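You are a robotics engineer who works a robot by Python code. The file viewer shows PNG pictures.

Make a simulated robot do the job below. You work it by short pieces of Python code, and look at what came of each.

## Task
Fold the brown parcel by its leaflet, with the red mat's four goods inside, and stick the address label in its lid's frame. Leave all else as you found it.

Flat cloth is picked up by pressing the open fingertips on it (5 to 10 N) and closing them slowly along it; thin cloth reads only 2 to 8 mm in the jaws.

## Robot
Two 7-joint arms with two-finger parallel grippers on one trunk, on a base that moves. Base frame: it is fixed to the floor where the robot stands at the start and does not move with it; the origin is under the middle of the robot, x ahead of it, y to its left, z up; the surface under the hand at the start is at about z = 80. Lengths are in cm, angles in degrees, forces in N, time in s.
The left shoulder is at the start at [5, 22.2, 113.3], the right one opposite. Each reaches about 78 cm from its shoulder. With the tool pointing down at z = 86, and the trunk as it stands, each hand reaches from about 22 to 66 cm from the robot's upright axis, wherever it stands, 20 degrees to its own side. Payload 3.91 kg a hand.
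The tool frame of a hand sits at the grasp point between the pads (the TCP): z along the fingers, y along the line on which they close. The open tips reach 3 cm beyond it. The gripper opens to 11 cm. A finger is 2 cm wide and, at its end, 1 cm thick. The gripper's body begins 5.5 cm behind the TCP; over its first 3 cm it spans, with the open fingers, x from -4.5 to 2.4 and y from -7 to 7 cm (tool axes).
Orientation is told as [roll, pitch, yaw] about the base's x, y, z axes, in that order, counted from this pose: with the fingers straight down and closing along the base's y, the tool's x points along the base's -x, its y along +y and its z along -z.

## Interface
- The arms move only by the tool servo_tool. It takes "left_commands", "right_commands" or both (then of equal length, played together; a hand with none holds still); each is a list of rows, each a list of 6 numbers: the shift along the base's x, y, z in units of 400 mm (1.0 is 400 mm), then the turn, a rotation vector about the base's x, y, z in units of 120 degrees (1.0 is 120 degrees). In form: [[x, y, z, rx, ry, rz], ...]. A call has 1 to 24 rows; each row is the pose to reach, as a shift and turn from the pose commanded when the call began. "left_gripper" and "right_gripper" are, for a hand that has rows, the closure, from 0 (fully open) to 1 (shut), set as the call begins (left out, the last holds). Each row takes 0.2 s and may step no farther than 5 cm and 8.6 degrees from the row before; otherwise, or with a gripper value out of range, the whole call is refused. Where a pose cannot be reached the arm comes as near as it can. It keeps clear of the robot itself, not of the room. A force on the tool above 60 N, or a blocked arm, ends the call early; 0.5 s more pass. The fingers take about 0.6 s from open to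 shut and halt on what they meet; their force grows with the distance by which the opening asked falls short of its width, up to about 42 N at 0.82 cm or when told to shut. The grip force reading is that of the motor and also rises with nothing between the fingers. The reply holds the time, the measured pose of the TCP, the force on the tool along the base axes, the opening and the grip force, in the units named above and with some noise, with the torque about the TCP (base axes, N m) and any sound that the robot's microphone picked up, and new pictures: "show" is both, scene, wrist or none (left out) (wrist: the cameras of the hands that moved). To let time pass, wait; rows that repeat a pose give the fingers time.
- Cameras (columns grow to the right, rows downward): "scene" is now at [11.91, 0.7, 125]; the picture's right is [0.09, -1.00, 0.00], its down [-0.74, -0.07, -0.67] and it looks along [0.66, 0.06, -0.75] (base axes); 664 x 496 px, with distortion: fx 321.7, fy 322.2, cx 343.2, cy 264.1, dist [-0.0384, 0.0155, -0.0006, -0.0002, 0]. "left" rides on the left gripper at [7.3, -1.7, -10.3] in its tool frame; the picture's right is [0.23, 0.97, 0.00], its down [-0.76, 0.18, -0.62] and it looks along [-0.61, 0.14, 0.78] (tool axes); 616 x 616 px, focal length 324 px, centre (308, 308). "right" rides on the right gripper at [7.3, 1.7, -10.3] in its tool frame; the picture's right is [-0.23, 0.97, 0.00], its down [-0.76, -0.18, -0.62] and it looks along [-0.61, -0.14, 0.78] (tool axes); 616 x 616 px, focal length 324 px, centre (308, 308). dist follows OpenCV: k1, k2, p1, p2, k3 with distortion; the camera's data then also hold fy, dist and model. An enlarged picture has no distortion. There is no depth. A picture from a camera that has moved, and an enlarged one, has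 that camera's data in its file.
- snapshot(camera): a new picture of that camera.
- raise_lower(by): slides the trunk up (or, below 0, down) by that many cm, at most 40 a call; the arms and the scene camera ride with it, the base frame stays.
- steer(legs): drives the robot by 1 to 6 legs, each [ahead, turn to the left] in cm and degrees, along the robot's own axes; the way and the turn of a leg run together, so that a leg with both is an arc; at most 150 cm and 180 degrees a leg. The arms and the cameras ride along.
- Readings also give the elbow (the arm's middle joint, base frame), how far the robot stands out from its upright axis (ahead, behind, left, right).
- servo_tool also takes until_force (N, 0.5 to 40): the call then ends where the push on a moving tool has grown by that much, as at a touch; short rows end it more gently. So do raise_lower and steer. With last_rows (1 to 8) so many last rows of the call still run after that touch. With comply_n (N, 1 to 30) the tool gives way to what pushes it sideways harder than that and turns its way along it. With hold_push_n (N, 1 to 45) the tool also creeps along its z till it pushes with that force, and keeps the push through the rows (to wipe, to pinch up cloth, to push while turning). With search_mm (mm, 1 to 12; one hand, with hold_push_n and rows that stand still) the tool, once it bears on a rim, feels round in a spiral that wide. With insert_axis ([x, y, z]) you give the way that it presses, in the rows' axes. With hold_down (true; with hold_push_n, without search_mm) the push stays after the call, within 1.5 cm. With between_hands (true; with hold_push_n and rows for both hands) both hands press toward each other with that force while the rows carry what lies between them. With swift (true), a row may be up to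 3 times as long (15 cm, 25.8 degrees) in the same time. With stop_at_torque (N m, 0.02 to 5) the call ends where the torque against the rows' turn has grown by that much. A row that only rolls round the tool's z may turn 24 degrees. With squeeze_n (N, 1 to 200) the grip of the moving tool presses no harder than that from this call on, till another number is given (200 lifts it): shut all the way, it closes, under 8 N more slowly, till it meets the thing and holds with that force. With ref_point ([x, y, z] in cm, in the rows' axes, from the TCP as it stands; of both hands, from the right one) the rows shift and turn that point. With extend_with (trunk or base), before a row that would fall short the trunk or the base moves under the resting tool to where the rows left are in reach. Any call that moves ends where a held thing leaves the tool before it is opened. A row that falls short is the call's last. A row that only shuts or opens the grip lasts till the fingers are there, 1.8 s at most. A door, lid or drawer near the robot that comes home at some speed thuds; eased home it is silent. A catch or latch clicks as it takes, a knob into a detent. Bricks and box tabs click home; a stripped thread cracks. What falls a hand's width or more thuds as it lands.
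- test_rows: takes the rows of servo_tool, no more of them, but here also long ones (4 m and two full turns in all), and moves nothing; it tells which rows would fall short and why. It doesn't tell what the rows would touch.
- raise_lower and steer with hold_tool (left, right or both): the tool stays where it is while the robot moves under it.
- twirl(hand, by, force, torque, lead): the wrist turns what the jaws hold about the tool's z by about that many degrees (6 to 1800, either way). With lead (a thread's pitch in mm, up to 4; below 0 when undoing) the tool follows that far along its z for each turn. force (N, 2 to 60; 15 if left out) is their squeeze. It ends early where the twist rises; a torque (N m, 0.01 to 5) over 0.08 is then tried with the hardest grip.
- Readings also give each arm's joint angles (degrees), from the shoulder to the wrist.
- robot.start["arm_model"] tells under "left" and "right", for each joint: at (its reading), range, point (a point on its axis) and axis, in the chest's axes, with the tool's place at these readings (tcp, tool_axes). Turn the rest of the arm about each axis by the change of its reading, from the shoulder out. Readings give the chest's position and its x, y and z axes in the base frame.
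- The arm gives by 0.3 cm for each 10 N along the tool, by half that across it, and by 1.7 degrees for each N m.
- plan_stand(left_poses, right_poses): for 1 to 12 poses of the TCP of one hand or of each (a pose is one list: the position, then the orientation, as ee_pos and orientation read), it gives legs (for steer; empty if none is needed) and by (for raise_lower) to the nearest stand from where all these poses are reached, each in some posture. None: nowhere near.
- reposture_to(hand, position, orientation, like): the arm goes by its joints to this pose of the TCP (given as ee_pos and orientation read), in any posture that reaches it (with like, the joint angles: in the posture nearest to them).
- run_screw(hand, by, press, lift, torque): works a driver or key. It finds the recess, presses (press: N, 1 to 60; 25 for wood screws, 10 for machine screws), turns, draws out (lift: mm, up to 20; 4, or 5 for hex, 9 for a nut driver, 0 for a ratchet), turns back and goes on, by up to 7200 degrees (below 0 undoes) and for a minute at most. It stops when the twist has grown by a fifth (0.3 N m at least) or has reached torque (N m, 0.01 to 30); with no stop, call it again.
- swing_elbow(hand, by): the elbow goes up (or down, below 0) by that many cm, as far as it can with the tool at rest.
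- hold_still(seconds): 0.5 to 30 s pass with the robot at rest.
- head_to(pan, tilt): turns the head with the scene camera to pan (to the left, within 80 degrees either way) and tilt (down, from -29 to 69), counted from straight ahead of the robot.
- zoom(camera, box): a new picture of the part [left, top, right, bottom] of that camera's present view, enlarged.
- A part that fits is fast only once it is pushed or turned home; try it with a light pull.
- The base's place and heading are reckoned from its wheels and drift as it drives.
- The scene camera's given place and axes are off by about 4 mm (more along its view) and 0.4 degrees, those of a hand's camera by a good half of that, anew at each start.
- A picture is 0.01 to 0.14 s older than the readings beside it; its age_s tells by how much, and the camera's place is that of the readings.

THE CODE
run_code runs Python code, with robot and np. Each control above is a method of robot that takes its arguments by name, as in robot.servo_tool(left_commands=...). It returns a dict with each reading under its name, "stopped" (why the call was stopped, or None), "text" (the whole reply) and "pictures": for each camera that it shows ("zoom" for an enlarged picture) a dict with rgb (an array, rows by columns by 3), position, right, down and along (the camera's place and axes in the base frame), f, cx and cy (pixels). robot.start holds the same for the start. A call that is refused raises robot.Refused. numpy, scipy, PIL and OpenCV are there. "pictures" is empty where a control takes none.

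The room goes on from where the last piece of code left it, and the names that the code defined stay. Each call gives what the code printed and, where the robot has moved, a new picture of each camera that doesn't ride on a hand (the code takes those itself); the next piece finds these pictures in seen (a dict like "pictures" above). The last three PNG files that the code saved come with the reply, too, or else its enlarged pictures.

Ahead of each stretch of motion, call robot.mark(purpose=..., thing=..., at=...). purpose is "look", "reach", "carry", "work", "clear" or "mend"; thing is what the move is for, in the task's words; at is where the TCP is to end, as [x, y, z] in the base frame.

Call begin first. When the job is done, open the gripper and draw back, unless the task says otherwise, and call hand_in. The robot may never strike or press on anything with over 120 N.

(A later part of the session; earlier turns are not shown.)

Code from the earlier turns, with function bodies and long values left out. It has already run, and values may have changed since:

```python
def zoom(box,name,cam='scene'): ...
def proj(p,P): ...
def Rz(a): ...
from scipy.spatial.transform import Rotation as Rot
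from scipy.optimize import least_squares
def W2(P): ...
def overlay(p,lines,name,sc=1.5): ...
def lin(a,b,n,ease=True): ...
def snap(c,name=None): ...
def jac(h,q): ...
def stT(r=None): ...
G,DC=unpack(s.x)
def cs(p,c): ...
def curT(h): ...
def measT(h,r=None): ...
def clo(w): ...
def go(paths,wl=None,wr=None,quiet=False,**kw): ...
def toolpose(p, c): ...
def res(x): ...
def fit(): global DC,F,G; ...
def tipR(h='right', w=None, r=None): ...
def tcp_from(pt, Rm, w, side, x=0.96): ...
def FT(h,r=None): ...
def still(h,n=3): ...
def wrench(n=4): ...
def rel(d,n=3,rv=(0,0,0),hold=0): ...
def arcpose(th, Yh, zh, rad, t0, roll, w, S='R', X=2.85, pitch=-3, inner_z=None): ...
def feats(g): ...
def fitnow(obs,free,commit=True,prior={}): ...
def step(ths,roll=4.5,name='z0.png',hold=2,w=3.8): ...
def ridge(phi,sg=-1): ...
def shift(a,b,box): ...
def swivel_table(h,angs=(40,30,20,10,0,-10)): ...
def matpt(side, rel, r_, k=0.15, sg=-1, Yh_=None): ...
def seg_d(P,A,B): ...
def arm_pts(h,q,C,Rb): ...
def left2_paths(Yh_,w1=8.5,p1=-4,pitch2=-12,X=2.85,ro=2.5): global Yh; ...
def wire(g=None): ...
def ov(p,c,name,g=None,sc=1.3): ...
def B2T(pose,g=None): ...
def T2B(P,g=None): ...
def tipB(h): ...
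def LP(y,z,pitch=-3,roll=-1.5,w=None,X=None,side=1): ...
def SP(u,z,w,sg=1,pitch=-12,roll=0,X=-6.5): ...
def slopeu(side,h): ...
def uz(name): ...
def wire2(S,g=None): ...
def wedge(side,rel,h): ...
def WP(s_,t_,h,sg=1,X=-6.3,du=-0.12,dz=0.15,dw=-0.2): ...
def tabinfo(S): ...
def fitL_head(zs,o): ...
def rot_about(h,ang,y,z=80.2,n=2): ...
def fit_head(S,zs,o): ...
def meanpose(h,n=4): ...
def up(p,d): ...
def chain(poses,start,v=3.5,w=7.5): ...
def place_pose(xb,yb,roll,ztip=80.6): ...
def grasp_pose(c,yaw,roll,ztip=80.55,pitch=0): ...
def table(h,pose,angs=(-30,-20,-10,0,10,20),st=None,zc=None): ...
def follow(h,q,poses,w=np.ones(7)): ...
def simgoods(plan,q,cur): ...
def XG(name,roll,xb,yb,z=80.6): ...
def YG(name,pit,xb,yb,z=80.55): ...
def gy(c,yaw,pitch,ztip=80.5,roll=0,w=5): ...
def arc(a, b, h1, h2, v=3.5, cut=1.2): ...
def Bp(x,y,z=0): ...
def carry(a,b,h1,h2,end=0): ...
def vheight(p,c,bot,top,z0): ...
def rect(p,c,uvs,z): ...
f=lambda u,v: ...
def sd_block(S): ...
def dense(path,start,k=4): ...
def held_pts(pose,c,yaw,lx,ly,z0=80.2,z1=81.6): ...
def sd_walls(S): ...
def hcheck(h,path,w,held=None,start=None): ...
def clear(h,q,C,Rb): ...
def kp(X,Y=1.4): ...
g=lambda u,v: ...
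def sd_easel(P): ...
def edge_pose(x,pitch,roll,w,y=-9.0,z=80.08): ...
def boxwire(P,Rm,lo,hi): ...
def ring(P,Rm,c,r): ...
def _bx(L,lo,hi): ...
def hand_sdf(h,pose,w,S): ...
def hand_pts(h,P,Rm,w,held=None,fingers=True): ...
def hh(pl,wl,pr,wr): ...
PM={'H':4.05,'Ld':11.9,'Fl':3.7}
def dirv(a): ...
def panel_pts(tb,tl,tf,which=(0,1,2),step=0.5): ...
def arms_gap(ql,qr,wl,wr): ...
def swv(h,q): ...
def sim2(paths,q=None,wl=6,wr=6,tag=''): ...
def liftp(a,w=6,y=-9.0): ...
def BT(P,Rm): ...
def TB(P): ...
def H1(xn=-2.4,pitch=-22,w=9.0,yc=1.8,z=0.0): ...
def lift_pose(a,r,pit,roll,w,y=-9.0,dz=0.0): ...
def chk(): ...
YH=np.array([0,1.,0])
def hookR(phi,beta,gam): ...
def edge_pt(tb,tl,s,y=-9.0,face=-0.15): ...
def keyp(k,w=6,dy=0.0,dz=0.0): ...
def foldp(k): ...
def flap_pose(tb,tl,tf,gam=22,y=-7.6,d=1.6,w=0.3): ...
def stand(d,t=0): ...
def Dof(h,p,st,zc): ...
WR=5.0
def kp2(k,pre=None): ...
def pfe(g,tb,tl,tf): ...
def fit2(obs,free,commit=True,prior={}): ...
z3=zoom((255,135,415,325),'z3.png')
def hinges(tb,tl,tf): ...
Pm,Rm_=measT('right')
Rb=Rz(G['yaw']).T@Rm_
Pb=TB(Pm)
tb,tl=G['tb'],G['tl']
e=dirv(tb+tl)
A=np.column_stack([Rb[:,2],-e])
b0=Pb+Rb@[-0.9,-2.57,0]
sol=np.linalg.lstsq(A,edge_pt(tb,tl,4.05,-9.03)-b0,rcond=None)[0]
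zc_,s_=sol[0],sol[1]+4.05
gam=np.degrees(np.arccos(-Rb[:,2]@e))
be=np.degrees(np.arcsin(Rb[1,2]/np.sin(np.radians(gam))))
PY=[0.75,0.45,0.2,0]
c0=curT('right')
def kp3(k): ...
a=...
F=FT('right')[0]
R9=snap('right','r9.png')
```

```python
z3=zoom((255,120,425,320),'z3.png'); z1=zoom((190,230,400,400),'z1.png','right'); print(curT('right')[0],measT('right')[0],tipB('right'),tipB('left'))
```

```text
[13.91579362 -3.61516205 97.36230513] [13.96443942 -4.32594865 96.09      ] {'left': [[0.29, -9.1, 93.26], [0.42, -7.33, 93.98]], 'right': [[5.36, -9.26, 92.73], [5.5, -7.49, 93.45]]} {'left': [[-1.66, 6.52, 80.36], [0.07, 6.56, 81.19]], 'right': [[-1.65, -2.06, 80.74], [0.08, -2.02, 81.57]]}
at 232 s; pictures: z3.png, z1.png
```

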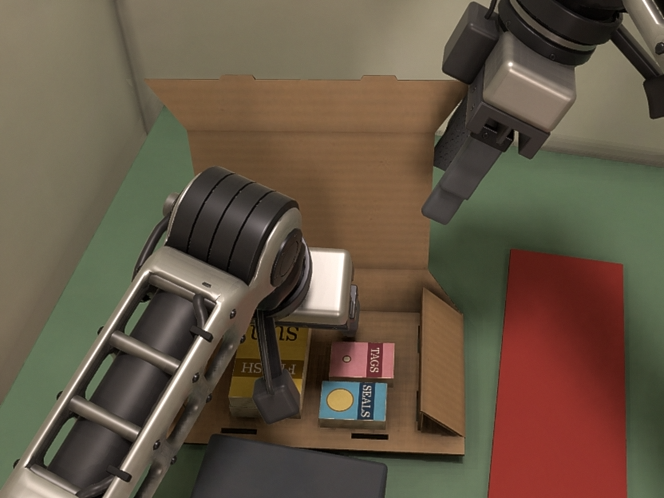

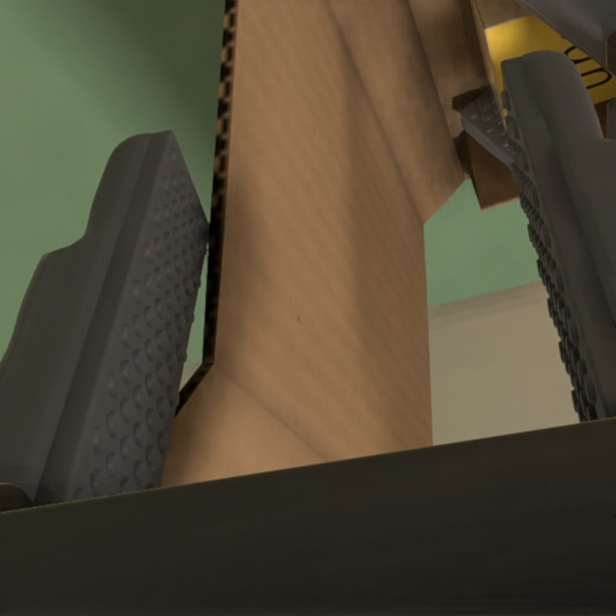

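```python
c0=curT('right'); c1=(c0[0]+[0,-0.55,-2.3],c0[1])
robot.mark(purpose='mend',thing="ease the finger off the flap's wing",at=list(W2(c1[0])))
r=go({'right':lin(c0,c1,4)+[c1]*2}); print(FT('right'),'\nleft',FT('left'),tipB('left'))
z3=zoom((255,120,425,320),'z3.png'); R9=snap('right','r9.png'); z1=zoom((190,230,400,400),'z1.png','right')
```

```text
right T [14.22 -5.12 94.97] o [5.0, -22.7, 52.5] F [  3.1 -18.3   1.5] w 5.05 g 1.2 q [50.0, 12.0, -30.0, 68.0, 54.0, -99.0, -50.0] elb [ -7. -28. 105.]
stopped None t 232.8 []
(array([  3.03, -18.62,   0.82]), array([ 0.687,  0.042, -0.75 ])) 
left (array([ 5.41,  9.83, 41.75]), array([-0.032, -0.373,  0.67 ])) {'left': [[-1.66, 6.47, 80.29], [0.08, 6.47, 81.12]], 'right': [[-1.63, -2.16, 80.29], [0.1, -2.15, 81.12]]}
at 233 s; pictures: scene, z3.png, r9.png, z1.png
```

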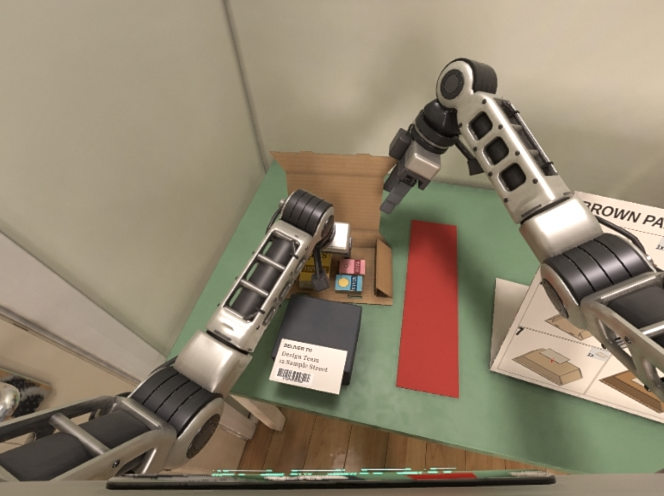

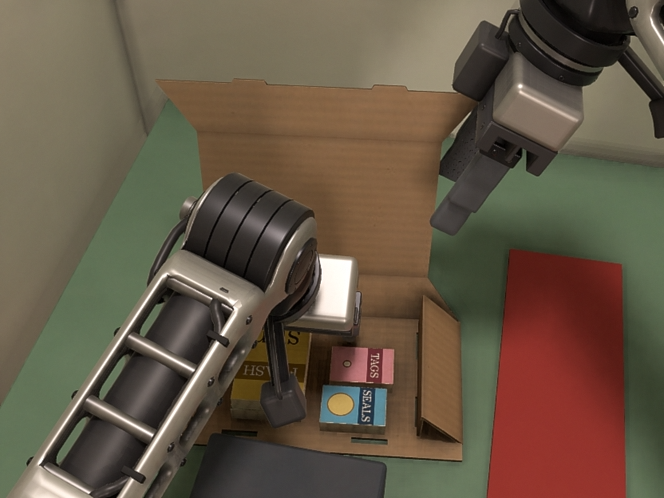

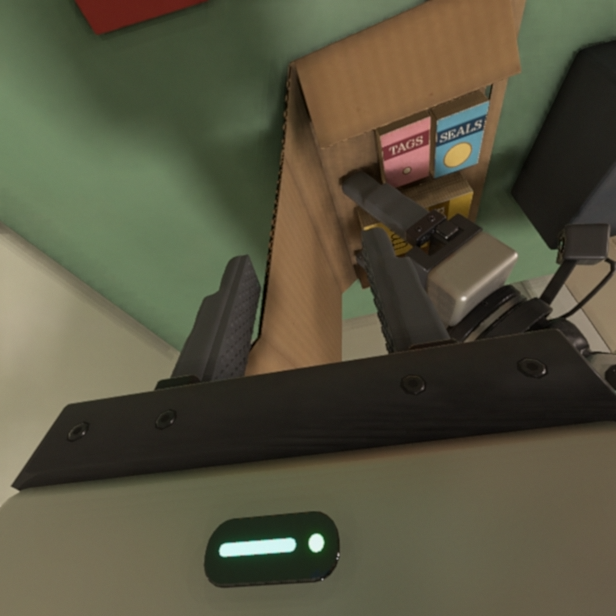

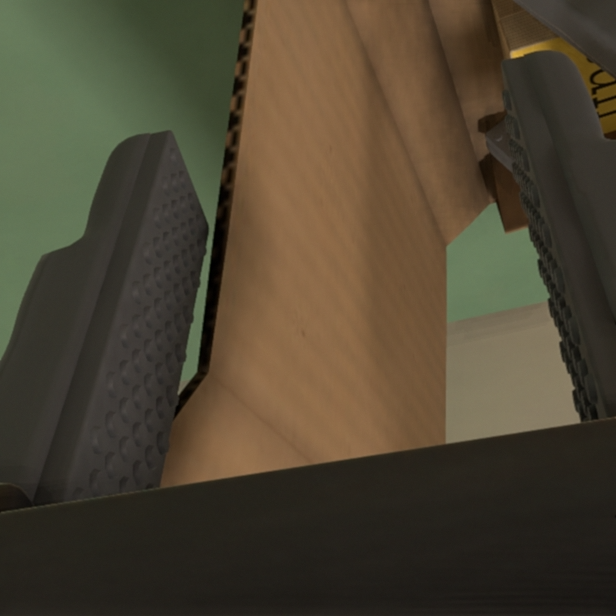

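```python
fit2([('r',z1,{'lidL':(447,244),'flcR':(210,372)}),('r',R9,{'lidR':(281,170)}),('s',z3,{'flapL':(156,79),'flcL':(198,132),'flcR':(442,143),'frontR':(463,459),'lidR':(428,279),'fsAR':(351,437),'fsBR':(387,439),'t2R':(374,85),'t3R':(405,87),'t2L':(264,80),'t3L':(234,79)})],['x0','y0','yaw','tb','tl','tf'],commit=True)
F=pfe(G,G['tb'],G['tl'],G['tf']); Pm,Rm_=measT('right'); print('wing tip in tool',((F['flapR']-Pm)@Rm_).round(2),'crease',((F['flcR']-Pm)@Rm_).round(2))
print(tipB('left'))
```

```text
{'x0': (10.34, 0.03), 'y0': (5.25, 0.02), 'yaw': (8.86, 0.12), 'tb': (49.86, 0.54), 'tl': (27.85, 0.64), 'tf': (-13.43, 2.59)} rms 2.77
wing tip in tool [-1.06 -4.19 -3.46] crease [-2.03 -2.69  0.53]
{'left': [[-1.71, 6.14, 80.29], [0.03, 6.04, 81.12]], 'right': [[-2.21, -2.48, 80.29], [-0.48, -2.58, 81.12]]}
at 233 s; pictures: none, as the robot has not moved
```

```python
def wing(tb,tl,tf): return pfe(G,tb,tl,tf)['flapR']
c0=curT('right'); W0=wing(G['tb'],G['tl'],G['tf']); yB=Rz(G['yaw'])@YH
def ease(t,out):
    Wt=wing(G['tb']+(27-G['tb'])*t,G['tl']+(22-G['tl'])*t,G['tf']*(1-min(1,2*t))); Rr=Rot.from_rotvec(-yB*np.radians(16*t)).as_matrix()
    return (Wt+Rr@(c0[0]-W0)-yB*out,Rr@c0[1])
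a=[ease(0,0.5),ease(0.05,1.0)]+[ease(t,1.1) for t in (0.2,0.4,0.6,0.8,0.95,1.0)]+[ease(1,2.0),ease(1,2.8)]
print([p[0].round(1).tolist() for p in a[::3]],a[-1][1][:,2].round(2),[round(Dof('right',p,*stT()),1) for p in a[::3]])
q,m,g_=sim2({'right':a},wl=8.6,wr=WR)
```

```text
[[14.0, -4.7, 95.1], [17.2, -4.8, 93.4], [21.8, -4.1, 89.9], [22.4, -5.7, 89.5]] [ 0.14  0.41 -0.9 ] [np.float64(51.1), np.float64(52.5), np.float64(55.2), np.float64(55.2)]
 {'reasel': 0.9} gap 4.7  {'right': (6, 15)} {'r': ([54, 9, -33, 47, 48, -75, -70], 'sw32')}
at 233 s; pictures: none, as the robot has not moved
```

```python
xB=Rz(G['yaw'])@np.array([1.,0,0])
def ease(t,out):
    Wt=wing(G['tb']+(27-G['tb'])*t,G['tl']+(22-G['tl'])*t,G['tf']*(1-min(1,2*t))); Rr=Rot.from_rotvec(-yB*np.radians(16*t)).as_matrix()@Rot.from_rotvec(-xB*np.radians(7*t)).as_matrix()
    return (Wt+Rr@(c0[0]-W0)-yB*out,Rr@c0[1])
a=[ease(0,0.5),ease(0.05,1.0)]+[ease(t,1.1) for t in (0.2,0.4,0.6,0.8,0.95,1.0)]+[ease(1,1.9),ease(1,2.5)]
q,m,g_=sim2({'right':a},wl=8.6,wr=WR); print(a[-1][1][:,2].round(2))
if m['reasel']>1.7:
    r=go({'right':a}); print(FT('right'),'\nleft',FT('left'))
    z3=zoom((255,120,425,320),'z3.png'); R9=snap('right','r9.png')
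```

```text
{'reasel': 1.6} gap 4.7  {'right': (6, 15)} {'r': ([56, 8, -37, 47, 43, -77, -65], 'sw35')}
[ 0.17  0.29 -0.94]
at 233 s; pictures: none, as the robot has not moved
```

```python
r=go({'right':a}); print(FT('right'),'\nleft',FT('left'))
z3=zoom((255,120,425,320),'z3.png'); R9=snap('right','r9.png')
```

```text
right T [22.58 -5.78 89.33] o [-12.2, -15.7, 58.9] F [ 0.5  0.2 -0.6] w 5.05 g 0.0 q [55.0, 9.0, -37.0, 48.0, 43.0, -77.0, -64.0] elb [ -5. -26. 106.]
stopped None t 235.3 []
(array([ 0.51,  0.16, -0.6 ]), array([ 0.003,  0.028, -0.03 ])) 
left (array([ 5.11,  8.  , 42.9 ]), array([ 0.127, -0.348,  0.68 ]))
at 235 s; pictures: scene, z3.png, r9.png
```

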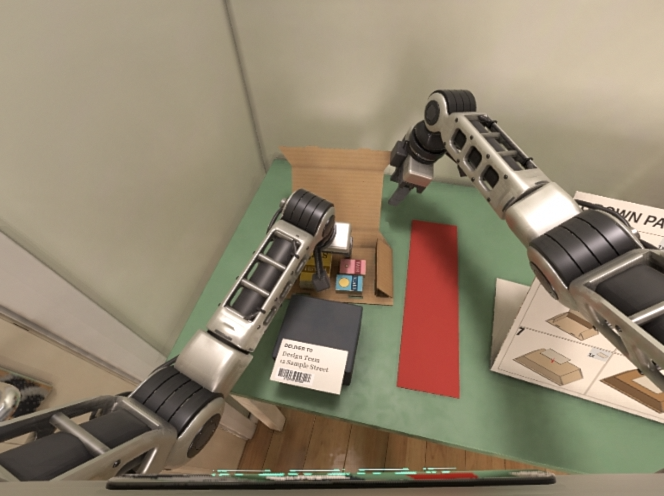

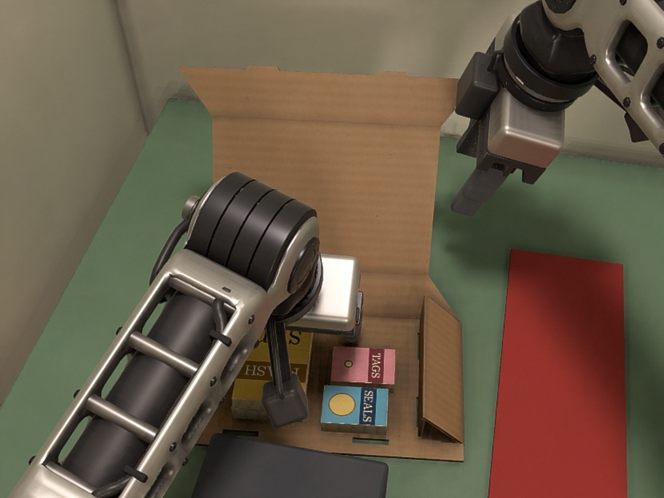

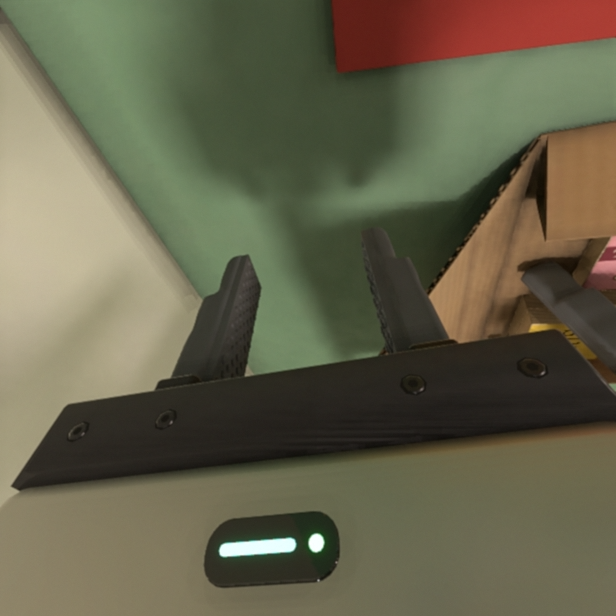

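```python
z4=zoom((345,135,425,195),'z2.png')
fit2([('r',R9,{'lidR':(490,203)}),('s',z3,{'flapL':(179,67),'flcL':(213,118),'flcR':(441,126),'frontR':(464,459),'lidR':(429,274),'fsAR':(353,437),'fsBR':(389,439),'t2R':(383,72),'t3R':(406,73),'t2L':(276,67),'t3L':(248,66)})],['x0','y0','yaw','tb','tl','tf'],commit=True)
F=pfe(G,G['tb'],G['tl'],G['tf']); Pm,Rm_=measT('right'); print('wing tip',TB(F['flapR']).round(2),'in tool',((F['flapR']-Pm)@Rm_).round(2), hand_sdf('right',(Pm,Rm_),5,panel_pts(G['tb'],G['tl'],G['tf'],(1,2),0.2)).min())
def pov(p,c,name):
    F=pfe(G,G['tb'],G['tl'],G['tf']); L=[['frontR','backR','lidR','flcR','flapR','t4R','t3R','t2R','t1R','t1L','t2L','t3L','t4L','flapL','flcL','lidL','backL','frontL','frontR'],['lidL','lidR'],['flcL','flcR'],['backL','backR'],['fsAR','fsBR','fsCR','fsDR','fsAR'],['fsAL','fsBL','fsCL','fsDL','fsAL']]
    overlay(cs(p,c),[W2(np.array([F[k] for k in l])) for l in L],name,1.5)
pov(z3,'s','o1.png')
```

```text
{'x0': (10.29, 0.04), 'y0': (4.93, 0.03), 'yaw': (7.9, 0.13), 'tb': (37.76, 0.72), 'tl': (22.48, 1.49), 'tf': (-0.72, 5.83)} rms 6.1
wing tip [ 10.9  -11.63  15.83] in tool [-2.49 -1.55 -6.22] 0.13949677239317282
at 235 s; pictures: z2.png, o1.png
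```

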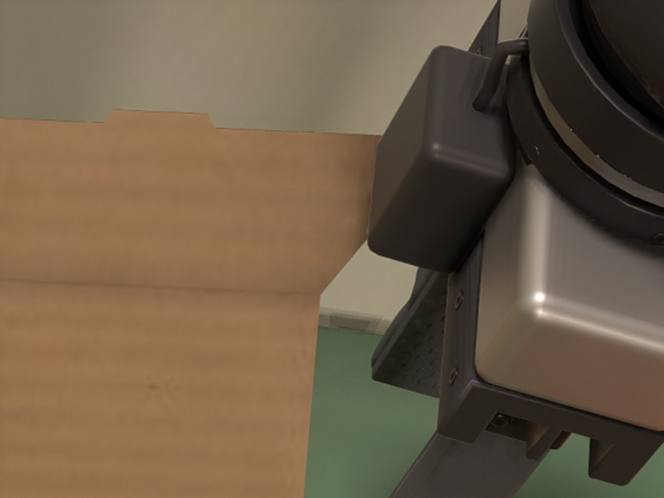

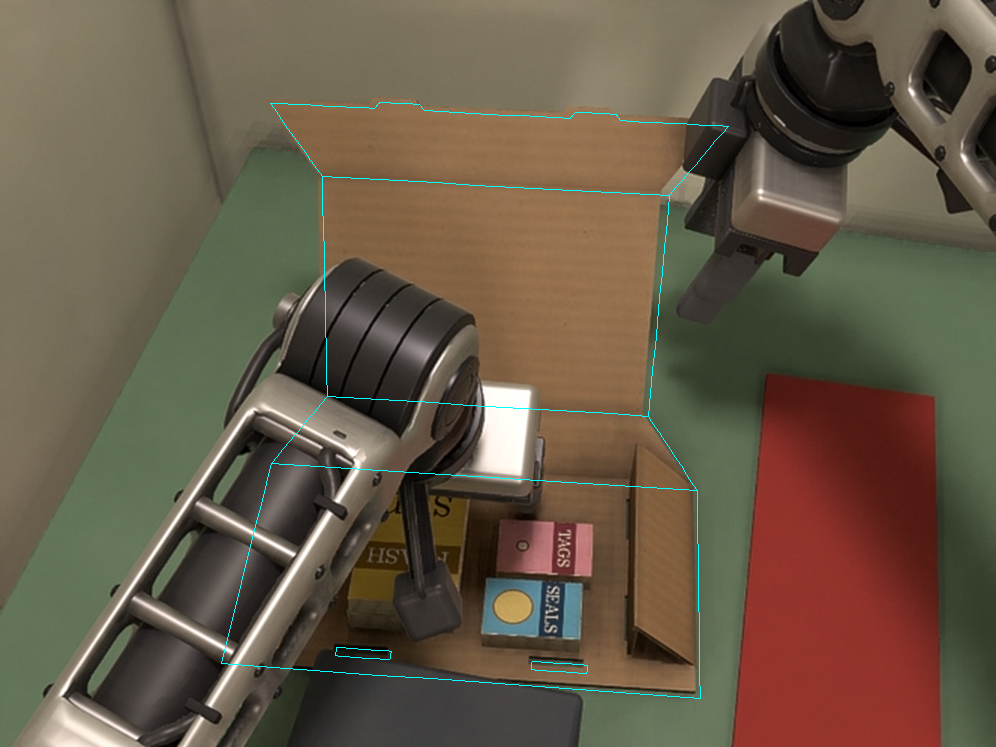

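```python
z5=zoom((275,140,335,185),'z1.png'); z6=zoom((365,215,405,320),'z0.png'); z7=zoom((410,110,580,310),'z2.png','right')
```

```text
at 235 s; pictures: z1.png, z0.png, z2.png
```

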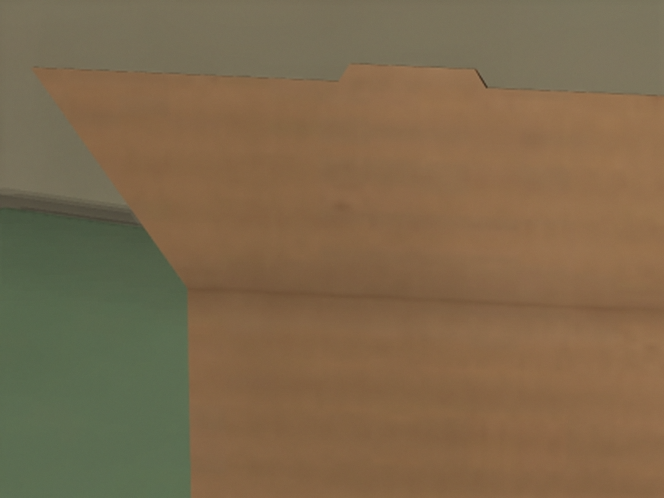

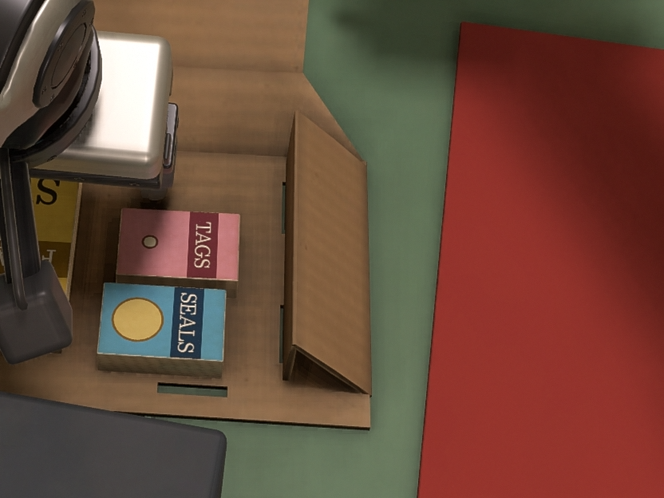

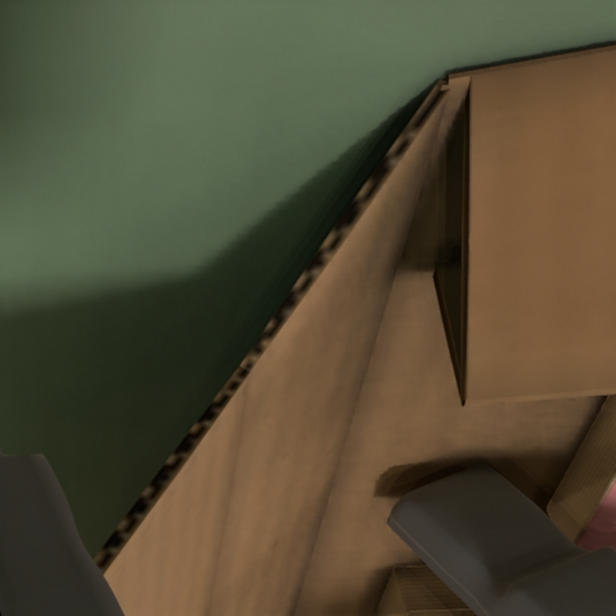

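```python
obs=[('r',z7,{'lidR':(245,383),'backR':(448,85)}),('s',z4,{'flcR':(321,293),'t1R':(106,123),'t2R':(115,110),'t3R':(207,114),'t4R':(215,128)}),('s',z5,{'flapL':(33,67),'flcL':(188,287),'t4L':(340,81),'t3L':(351,64),'t2L':(474,69),'t1L':(486,88)}),('s',z6,{'lidR':(303,72),'frontR':(370,426),'fsAR':(158,382),'fsBR':(228,386)})]
fit2(obs,['x0','y0','yaw','tb','tl','tf','hx','F2'],prior={'tf':(0,1),'hx':(0.1,0.15)})
F=pfe(G,G['tb'],G['tl'],G['tf']); Pm,Rm_=measT('right'); print('wing tip',TB(F['flapR']).round(2),'in tool',((F['flapR']-Pm)@Rm_).round(2), hand_sdf('right',(Pm,Rm_),5,panel_pts(G['tb'],G['tl'],G['tf'],(1,2),0.2)).min())
pov(z3,'s','o1.png'); print(tipB('left'))
```

```text
{'x0': (10.54, 0.04), 'y0': (5.1, 0.01), 'yaw': (8.51, 0.11), 'tb': (44.0, 0.35), 'tl': (15.85, 0.76), 'tf': (-0.32, 0.99), 'hx': (0.32, 0.04), 'F2': (3.31, 0.03)} rms 1.72
wing tip [ 10.81 -11.63  15.96] in tool [-2.77 -1.86 -6.21] 0.20263650523059873
{'left': [[-1.93, 6.3, 80.29], [-0.19, 6.21, 81.11]], 'right': [[-2.38, -2.32, 80.29], [-0.64, -2.41, 81.11]]}
at 235 s; pictures: o1.png
```

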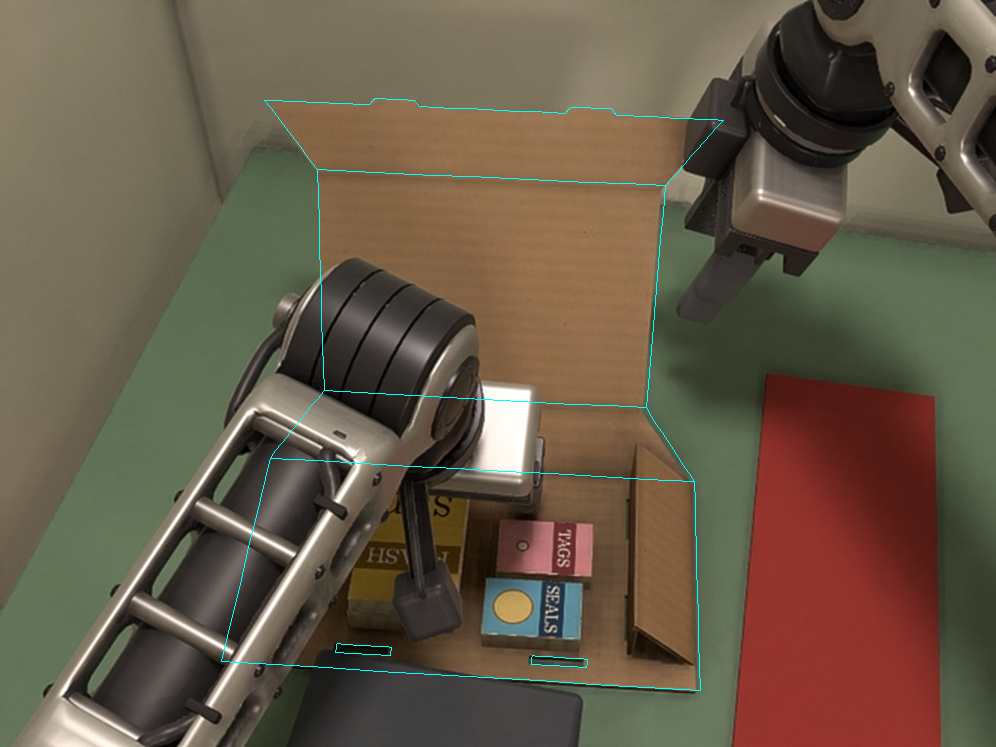

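```python
PM.update(H=4.05,Ld=12.05,Fl=3.35)
def hinges(tb,tl,tf):
    h0=np.array([G['hx'],0,-0.16]); h1_=h0+PM['H']*dirv(tb); h2=h1_+PM['Ld']*dirv(tb+tl); return h0,h1_,h2,h2+PM['Fl']*dirv(tb+tl+tf)
WR=4.5
def edgehook(tb,tl,tf,ah,gap=0.0,y=-7.6,over=1.8,w=WR,gam=22):
    E=hinges(tb,tl,tf)[3]; Rm=hookR(ah,90,gam)
    return BT(E-over*dirv(ah)-(gap+0.15)*dirv(ah+90)+[0,y,0]-Rm@[0,-w/2,2.97],Rm)
tb,tl=G['tb'],G['tl']; c0=curT('right')
w1=(c0[0]-c0[1][:,2]*3.5-yB*0.4,c0[1]); w2=edgehook(tb,tl,0,97,gap=1.1,y=-13.3); w3=edgehook(tb,tl,0,97,gap=0.7)
a=chain([w1,w2,w3],c0,v=2.6); Pn=panel_pts(tb,tl,0,(1,2),0.2)
print([round(hand_sdf('right',p,WR,Pn).min()-0.15,1) for p in dense(a,c0,2)])
q,m,g_=sim2({'right':a},wl=8.6,wr=WR,tag='in')
b=[edgehook(tb+(52-tb)*t,tl+(23-tl)*t,0,97) for t in (0,0.33,0.66,1)]
q,m,g_=sim2({'right':b},q=q,wl=8.6,wr=WR,tag='hook')
FOLD=np.array([(55,26,16),(52,24,45),(48,20,80),(42,16,110),(36,12,128)])
def flap_pose(tb,tl,tf,gam=22,y=-7.6,d=1.55,w=0.3):
    h=hinges(tb,tl,tf); a=tb+tl+tf; Rm=hookR(a,90,gam); return BT(h[2]+d*dirv(a)+[0,y,0]-Rm@[0,0,2.97],Rm)
print((foldp(0)[0]-b[-1][0])@Rz(G['yaw']))
q,m,g_=sim2({'right':[foldp(k) for k in np.arange(0,4.01,0.25)]},q=q,wl=8.6,wr=0.3,tag=' fold')
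for f in FOLD: p=flap_pose(*f); print(f,p[0].round(1),'hand-lid %.1f'%(hand_sdf('right',p,0.3,panel_pts(*f,which=(0,1))).min()-0.15),'hands %.1f'%hh(measT('left'),8.6,p,0.3))
```

```text
[np.float64(0.4), np.float64(1.1), np.float64(1.9), np.float64(2.0), np.float64(1.9), np.float64(1.8), np.float64(1.7), np.float64(1.6), np.float64(1.1), np.float64(1.0), np.float64(0.9), np.float64(0.8), np.float64(0.8), np.float64(0.7)]
in {'reasel': 0.5} gap 10.5  {'right': (6, 25)} {'r': ([62, 6, -34, 49, 50, -87, -65], 'sw32')}
hook {'reasel': 2.9} gap 7.8  {'right': (6, 20)} {'r': ([54, 11, -33, 71, 51, -95, -54], 'sw32')}
[-5.95137781e-01 -2.97577868e-16  7.33464236e-01]
 fold {'reasel': 2.9} gap 3.3  {'right': (8, 13)} {'r': ([16, 7, -25, 80, -31, -8, -46], 'sw15')}
[55 26 16] [15.8 -2.9 99.7] hand-lid 1.0 hands 9.0
[52 24 45] [15.3 -3.  98.8] hand-lid 1.0 hands 7.3
[48 20 80] [15.7 -2.9 96.6] hand-lid 1.0 hands 4.4
[ 42  16 110] [17.3 -2.7 94. ] hand-lid 0.5 hands 3.4
[ 36  12 128] [19.1 -2.4 91.8] hand-lid 0.1 hands 3.4
at 235 s; pictures: none, as the robot has not moved
```

```python
w1=(c0[0]-c0[1][:,2]*3.2-yB*0.3,c0[1]); w2=edgehook(tb,tl,0,100,gap=1.1,y=-12.0,gam=12); w3=edgehook(tb,tl,0,97,gap=0.7,gam=20)
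a=chain([w1,w2,w3],c0,v=2.6)
print([round(hand_sdf('right',p,WR,Pn).min()-0.15,1) for p in dense(a,c0,2)])
q,m,g_=sim2({'right':a},wl=8.6,wr=WR,tag='in'); mi=m
b=[edgehook(tb+(52-tb)*t,tl+(23-tl)*t,0,97,gam=20+2*t,over=1.8-0.2*t) for t in (0,0.33,0.66,1)]
q,m,g_=sim2({'right':b},q=q,wl=8.6,wr=WR,tag='hook')
FOLD=np.array([(55,26,16),(52,24,42),(46,19,72),(38,13,102),(31,9,124)])
q,m,g_=sim2({'right':[foldp(k) for k in np.arange(0,4.01,0.25)]},q=q,wl=8.6,wr=0.3,tag=' fold')
if mi['reasel']>1.3:
    robot.mark(purpose='reach',thing="lid's front flap, step 5",at=list(W2(w3[0])))
    r=go({'right':a},wr=WR); print(FT('right'))
    R9=snap('right','r9.png')
```

```text
[np.float64(0.4), np.float64(1.0), np.float64(1.7), np.float64(1.9), np.float64(1.3), np.float64(0.9), np.float64(0.9), np.float64(1.1), np.float64(1.0), np.float64(0.9), np.float64(0.8), np.float64(0.7)]
in {'reasel': 0.9} gap 10.5  {'right': (6, 24)} {'r': ([63, 6, -34, 49, 49, -88, -64], 'sw32')}
hook {'reasel': 2.9} gap 7.8  {'right': (6, 19)} {'r': ([54, 11, -33, 71, 50, -96, -54], 'sw32')}
 fold {'reasel': 2.5} gap 4.3  {'right': (6, 18)} {'r': ([24, 13, -34, 80, -8, -22, -51], 'sw28')}
at 235 s; pictures: none, as the robot has not moved
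```

```python
Rr=Rot.from_rotvec(-xB*np.radians(7)).as_matrix(); piv=c0[0]-c0[1][:,2]*5.5
w1=(piv+Rr@(c0[0]-piv)-c0[1][:,2]*3.0-yB*0.1,Rr@c0[1])
a=chain([w1,w2,w3],c0,v=2.6); cl_=[round(hand_sdf('right',p,WR,Pn).min()-0.15,1) for p in dense(a,c0,2)]; print(cl_)
q,m,g_=sim2({'right':a},wl=8.6,wr=WR,tag='in')
if m['reasel']>1.3 and min(cl_)>0.05:
    robot.mark(purpose='reach',thing="lid's front flap, step 5",at=list(W2(w3[0])))
    r=go({'right':a},wr=WR); print(FT('right'))
    R9=snap('right','r9.png')
```

```text
[np.float64(0.3), np.float64(0.7), np.float64(1.3), np.float64(1.9), np.float64(1.6), np.float64(1.3), np.float64(1.0), np.float64(0.9), np.float64(0.9), np.float64(1.1), np.float64(1.0), np.float64(0.9), np.float64(0.8), np.float64(0.7)]
in {'reasel': 1.8} gap 10.5  {'right': (6, 24)} {'r': ([63, 6, -34, 49, 48, -88, -64], 'sw32')}
right T [21.16 -2.07 97.2 ] o [-7.9, -19.6, 62.3] F [ 0.5  0.  -0.1] w 4.5 g 0.1 q [62.0, 6.0, -34.0, 49.0, 48.0, -88.0, -64.0] elb [ -4. -24. 110.]
stopped None t 237.1 []
(array([ 0.5 ,  0.02, -0.1 ]), array([-0.022, -0.005, -0.03 ]))
at 237 s; pictures: scene, r9.png
```

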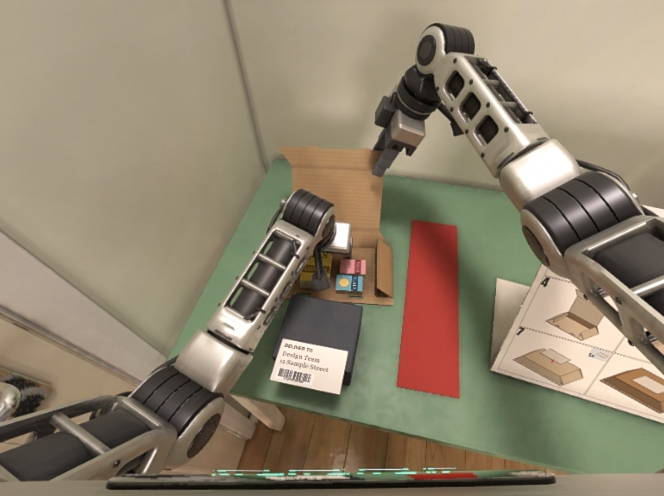

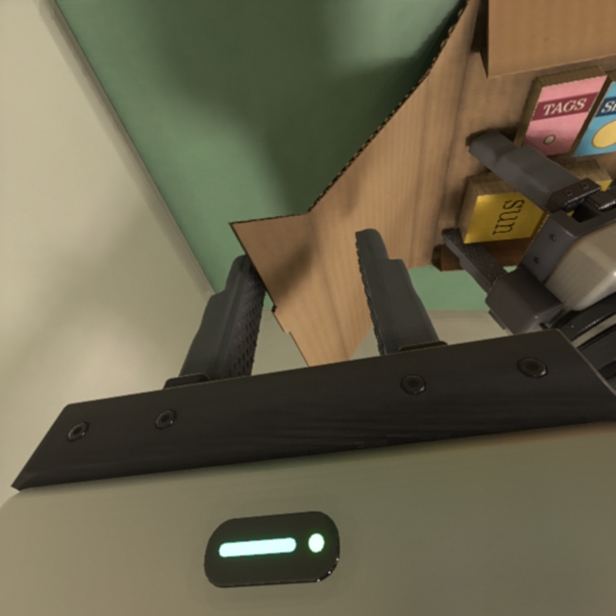

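```python
z1=zoom((215,190,335,350),'z1.png','right'); z2=zoom((380,0,520,140),'z2.png','right')
```

```text
at 237 s; pictures: z1.png, z2.png
```

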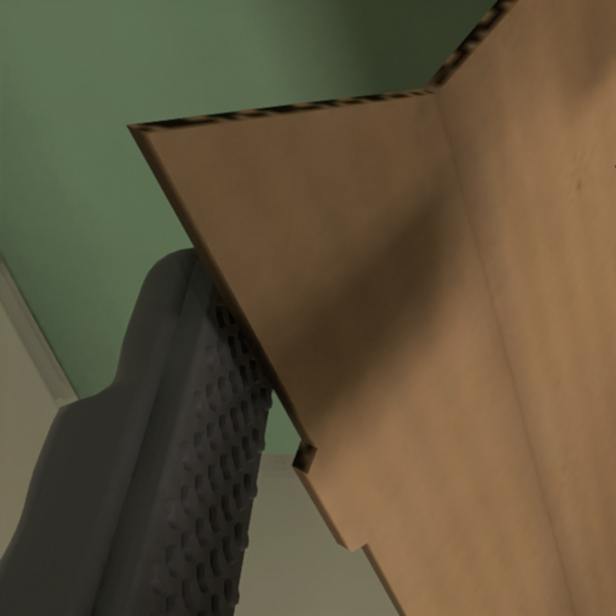

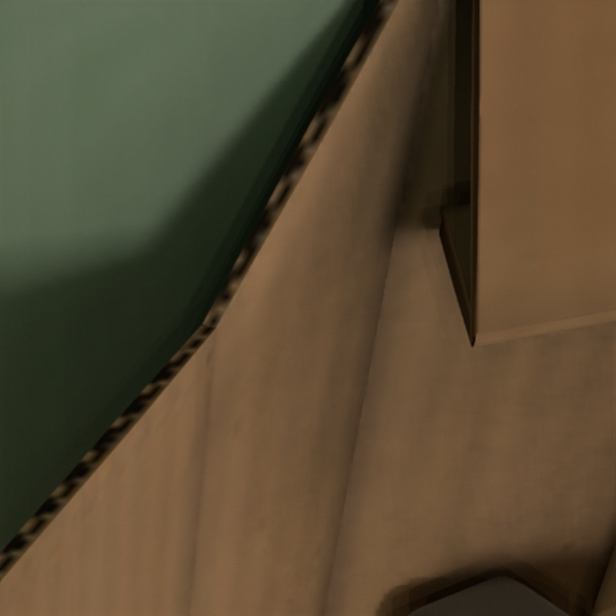

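```python
obs2=[('r',z1,{'flapR':(146,133),'flapRO':(127,126),'flcR':(437,93),'t4R':(316,449),'t2R':(351,551),'t1R':(366,546)}),('r',z2,{'lidR':(214,329)})]+obs
fit2(obs2,['x0','y0','yaw','tb','tl','tf','hx','F2','L2','H2'],prior={'tf':(0,1),'hx':(0.2,0.15),'L2':(12.05,0.15),'H2':(4.0,0.15)})
PM.update(H=G['H2'],Ld=G['L2'],Fl=G['F2'])
F=pfe(G,G['tb'],G['tl'],G['tf']); Pm,Rm_=measT('right')
print('edge at y=-8.3 in tool',((F['flapR']+yB*3.3-Pm)@Rm_).round(2),'crease',((F['flcR']+yB*1.4-Pm)@Rm_).round(2))
```

```text
{'x0': (10.54, 0.04), 'y0': (5.08, 0.01), 'yaw': (8.51, 0.07), 'tb': (43.87, 0.33), 'tl': (12.83, 0.39), 'tf': (-0.15, 0.41), 'hx': (0.37, 0.04), 'F2': (3.62, 0.02), 'L2': (11.85, 0.03), 'H2': (3.91, 0.02)} rms 2.27
edge at y=-8.3 in tool [ 0.24 -1.91  1.58] crease [0.5  0.44 4.39]
at 237 s; pictures: none, as the robot has not moved
```

```python
FOLD=np.array([(54,21,22),(52,20,46),(46,16,75),(39,11,103),(32,7,125)])
tb,tl=G['tb'],G['tl']; p0=foldp(0)
b=[edgehook(tb+(51-tb)*t,tl+(19-tl)*t,0,97,gam=20+2*t,over=1.8+0.3*t) for t in (0,0.4,0.75,1)]
print(((p0[0]-b[-1][0])@Rz(G['yaw'])).round(2))
b=b[:-1]+[p0]; q,m,g_=sim2({'right':b},wl=8.6,wr=WR,tag='hook')
robot.mark(purpose='work',thing="fold the lid's front flap, step 5",at=list(W2(foldp(4)[0])))
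r=go({'right':b}); print(FT('right'))
r=go({'right':still('right',3)},wr=0,squeeze_n=200); print(FT('right'),FT('left'))
R9=snap('right','r9.png')
```

```text
[-0.75 -0.    0.92]
hook {} gap 8.3  {'right': (6, 20)} {'r': ([55, 10, -32, 69, 50, -95, -56], 'sw31')}
right T [17.13 -2.78 99.11] o [-8.1, -21.6, 62.1] F [ 0.3 -0.8  0.6] w 4.5 g 0.7 q [55.0, 10.0, -32.0, 69.0, 49.0, -95.0, -56.0] elb [ -5. -27. 106.]
stopped None t 238.4 []
(array([ 0.27, -0.81,  0.6 ]), array([-0.03 , -0.011, -0.03 ]))
right T [17.15 -2.74 99.09] o [-7.6, -21.6, 62.1] F [-0.6 -1.6 -0.5] w 0.16 g 41.9 q [55.0, 10.0, -32.0, 68.0, 50.0, -95.0, -56.0] elb [ -5. -27. 107.]
stopped None t 239.9 []
(array([-0.52, -0.27,  0.37]), array([-0.036,  0.203, -0.09 ])) (array([ 4.63,  8.02, 42.65]), array([ 0.13 , -0.319,  0.57 ]))
at 240 s; pictures: scene, r9.png
```

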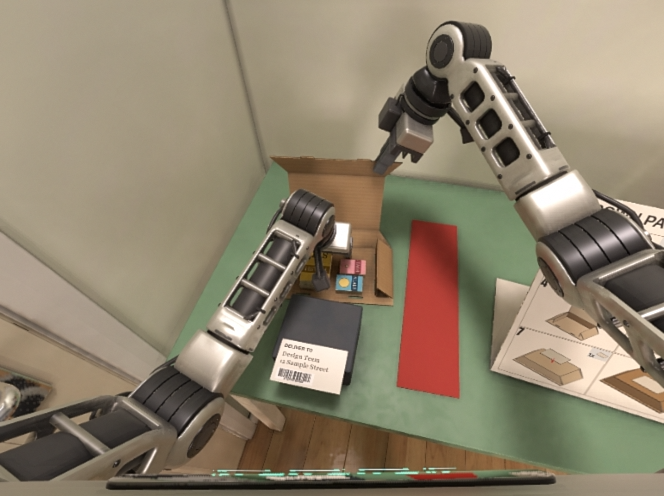

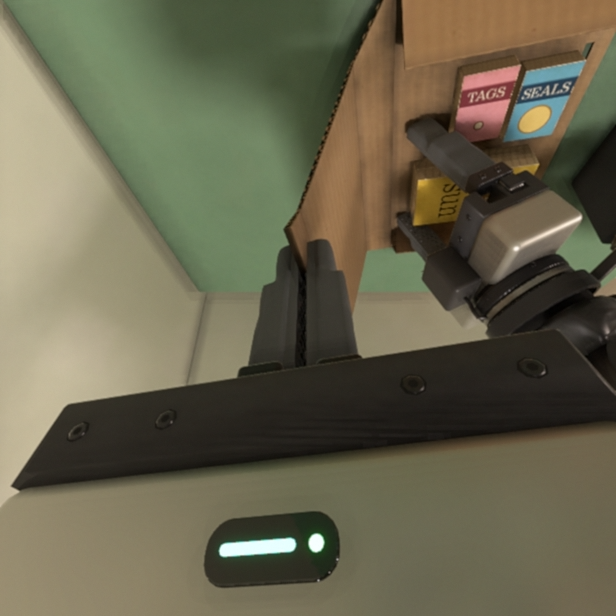

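```python
z1=zoom((250,190,350,290),'z1.png','right'); z4=zoom((345,135,425,195),'z2.png'); z5=zoom((262,145,322,190),'z0.png')
```

```text
at 240 s; pictures: z1.png, z2.png, z0.png
```

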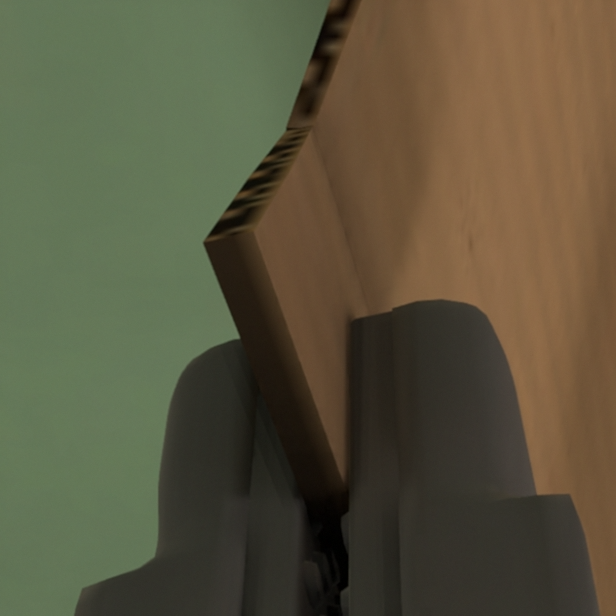

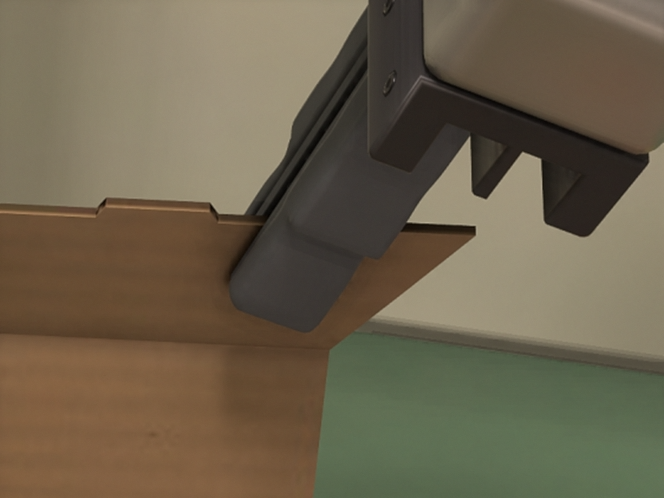

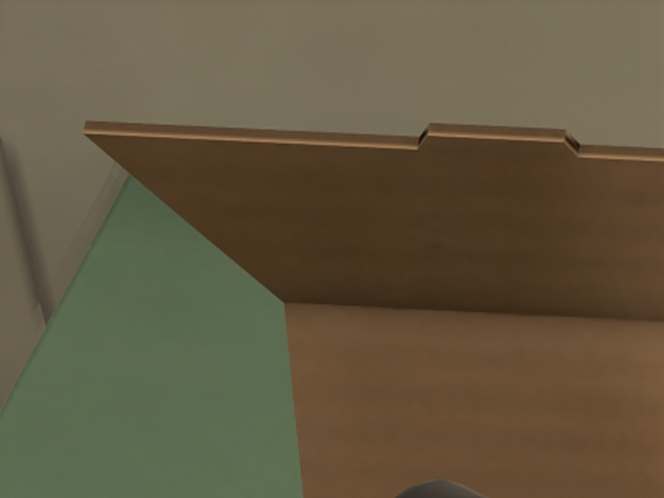

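```python
fit2([('r',z1,{'flapR':(254,229),'flapRO':(204,241),'flcR':(313,127)}),('r',R9,{'lidR':(352,67)}),('s',z4,{'flcR':(330,349),'flapR':(475,236),'t4R':(217,221),'t1R':(97,215)}),('s',z5,{'flapL':(85,134),'flcL':(285,302),'t4L':(417,150),'t1L':(579,157)})],['tb','tl','tf','yaw','y0'],prior={'yaw':(8.5,0.3),'y0':(5.08,0.1)})
Pm,Rm_=measT('right'); hs=hinges(G['tb'],G['tl'],G['tf']); C0=BT(hs[2]+[0,-7.6,0],np.eye(3))[0]
print('crease in tool',((C0-Pm)@Rm_).round(2),'flap dir',G['tb']+G['tl']+G['tf'],'cmd-meas',(curT('right')[0]-Pm).round(2))
print('tip corners to crease',[round(float((TB(Pm+Rm_@[x,0,2.97])-hs[2])@dirv(G['tb']+G['tl']+G['tf'])),2) for x in (.96,-.96)])
```

```text
{'tb': (39.16, 0.46), 'tl': (38.5, 0.55), 'tf': (19.58, 0.39), 'yaw': (7.99, 0.14), 'y0': (5.17, 0.03)} rms 1.46
crease in tool [0.74 0.1  4.97] flap dir 97.23741549846426 cmd-meas [-0.16 -0.03 -0.03]
tip corners to crease [1.77, 2.49]
at 240 s; pictures: none, as the robot has not moved
```

```python
yB=Rz(G['yaw'])@YH; xB=Rz(G['yaw'])@np.array([1.,0,0])
PIN={'P':Pm.copy(),'R':curT('right')[1].copy(),'C':C0.copy(),'a':G['tb']+G['tl']+G['tf']}
def pinp(tb,tl,adir):
    C=BT(hinges(tb,tl,0)[2]+[0,-7.6,0],np.eye(3))[0]; Rr=Rot.from_rotvec(-yB*np.radians(adir-PIN['a'])).as_matrix()
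    return (C+Rr@(PIN['P']-PIN['C']),Rr@PIN['R'])
FK=np.array([(G['tb'],G['tl'],PIN['a']),(42,26,118),(42,16,135),(36,10,151),(30,6,165)])
def fp(k): return pinp(*[np.interp(k,range(5),FK[:,j]) for j in range(3)])
a=[fp(k) for k in (0.25,0.6,1,1.33,1.66,2)]; b=[fp(k) for k in (2.33,2.66,3,3.35,3.7,4)]
q,m,g_=sim2({'right':a},wl=8.6,wr=0.3); q,m2,g2=sim2({'right':b},q=q,wl=8.6,wr=0.3); hcheck('right',a+b,0.3)
print('hand-lid',hand_sdf('right',b[-1],0.2,panel_pts(30,6,129,which=(0,1),step=0.15)).min()-0.15)
if min(g_,g2)>1.5 and min(m['reasel'],m2['reasel'])>1.5:
    r=go({'right':a+[a[-1]]*2}); print(FT('right'))
    z1=zoom((250,190,350,290),'z1.png','right')
```

```text
{'reasel': 2.7} gap 5.8  {'right': (6, 23)} {'r': ([37, 19, -37, 93, 26, -63, -55], 'sw36')}
 {'reasel': 2.6} gap 4.0  {'right': (8, 21)} {'r': ([22, 12, -33, 80, -11, -20, -51], 'sw26')}
right hand: block 9.0 walls 2.3
hand-lid 0.5677307353952303
right T [17.8  -2.71 96.41] o [-47.0, -15.2, 75.0] F [-3.  -2.6  0.4] w 0.16 g 42.2 q [36.0, 19.0, -38.0, 93.0, 25.0, -63.0, -54.0] elb [-11. -33. 100.]
stopped None t 241.6 []
(array([-2.7 , -3.75, -0.01]), array([ 0.037,  0.288, -0.04 ]))
at 242 s; pictures: scene, z1.png
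```

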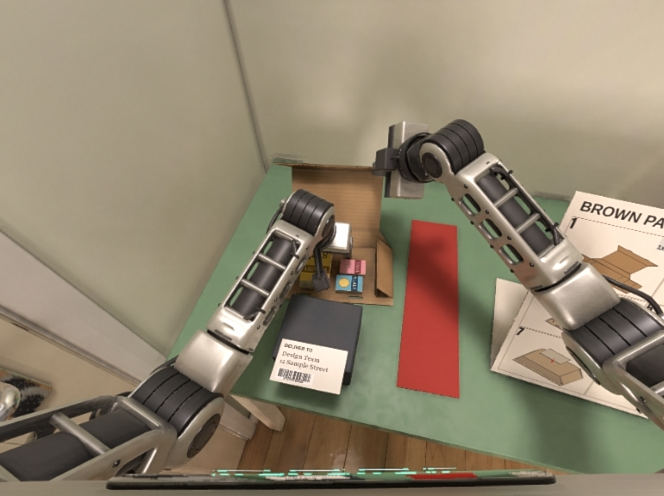

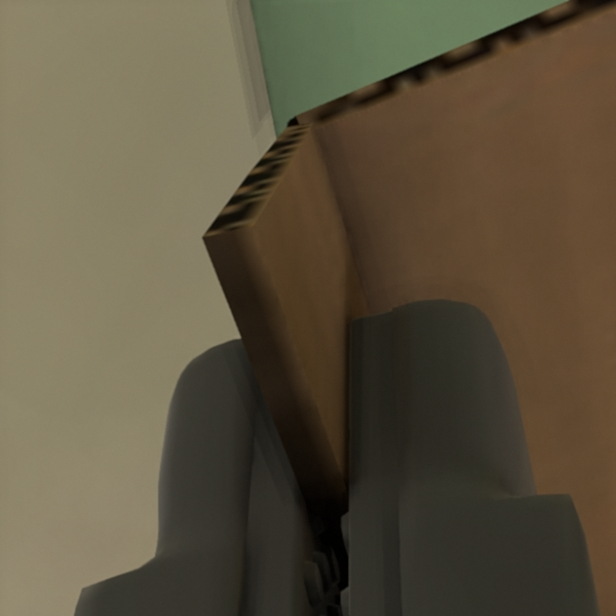

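```python
r=go({'right':b+[b[-1]]*2}); print(FT('right'),FT('left'))
z1=zoom((250,190,350,290),'z1.png','right')
```

```text
right T [20.33 -2.21 90.57] o [-76.3, -5.2, 80.3] F [-0.6 -1.3  0.3] w 0.16 g 42.4 q [22.0, 12.0, -32.0, 79.0, -12.0, -20.0, -50.0] elb [-17. -30.  96.]
stopped None t 243.4 []
(array([-0.56, -0.38,  0.67]), array([0.174, 0.103, 0.04 ])) (array([ 4.53,  7.36, 42.36]), array([ 0.124, -0.312,  0.59 ]))
at 243 s; pictures: scene, z1.png
```

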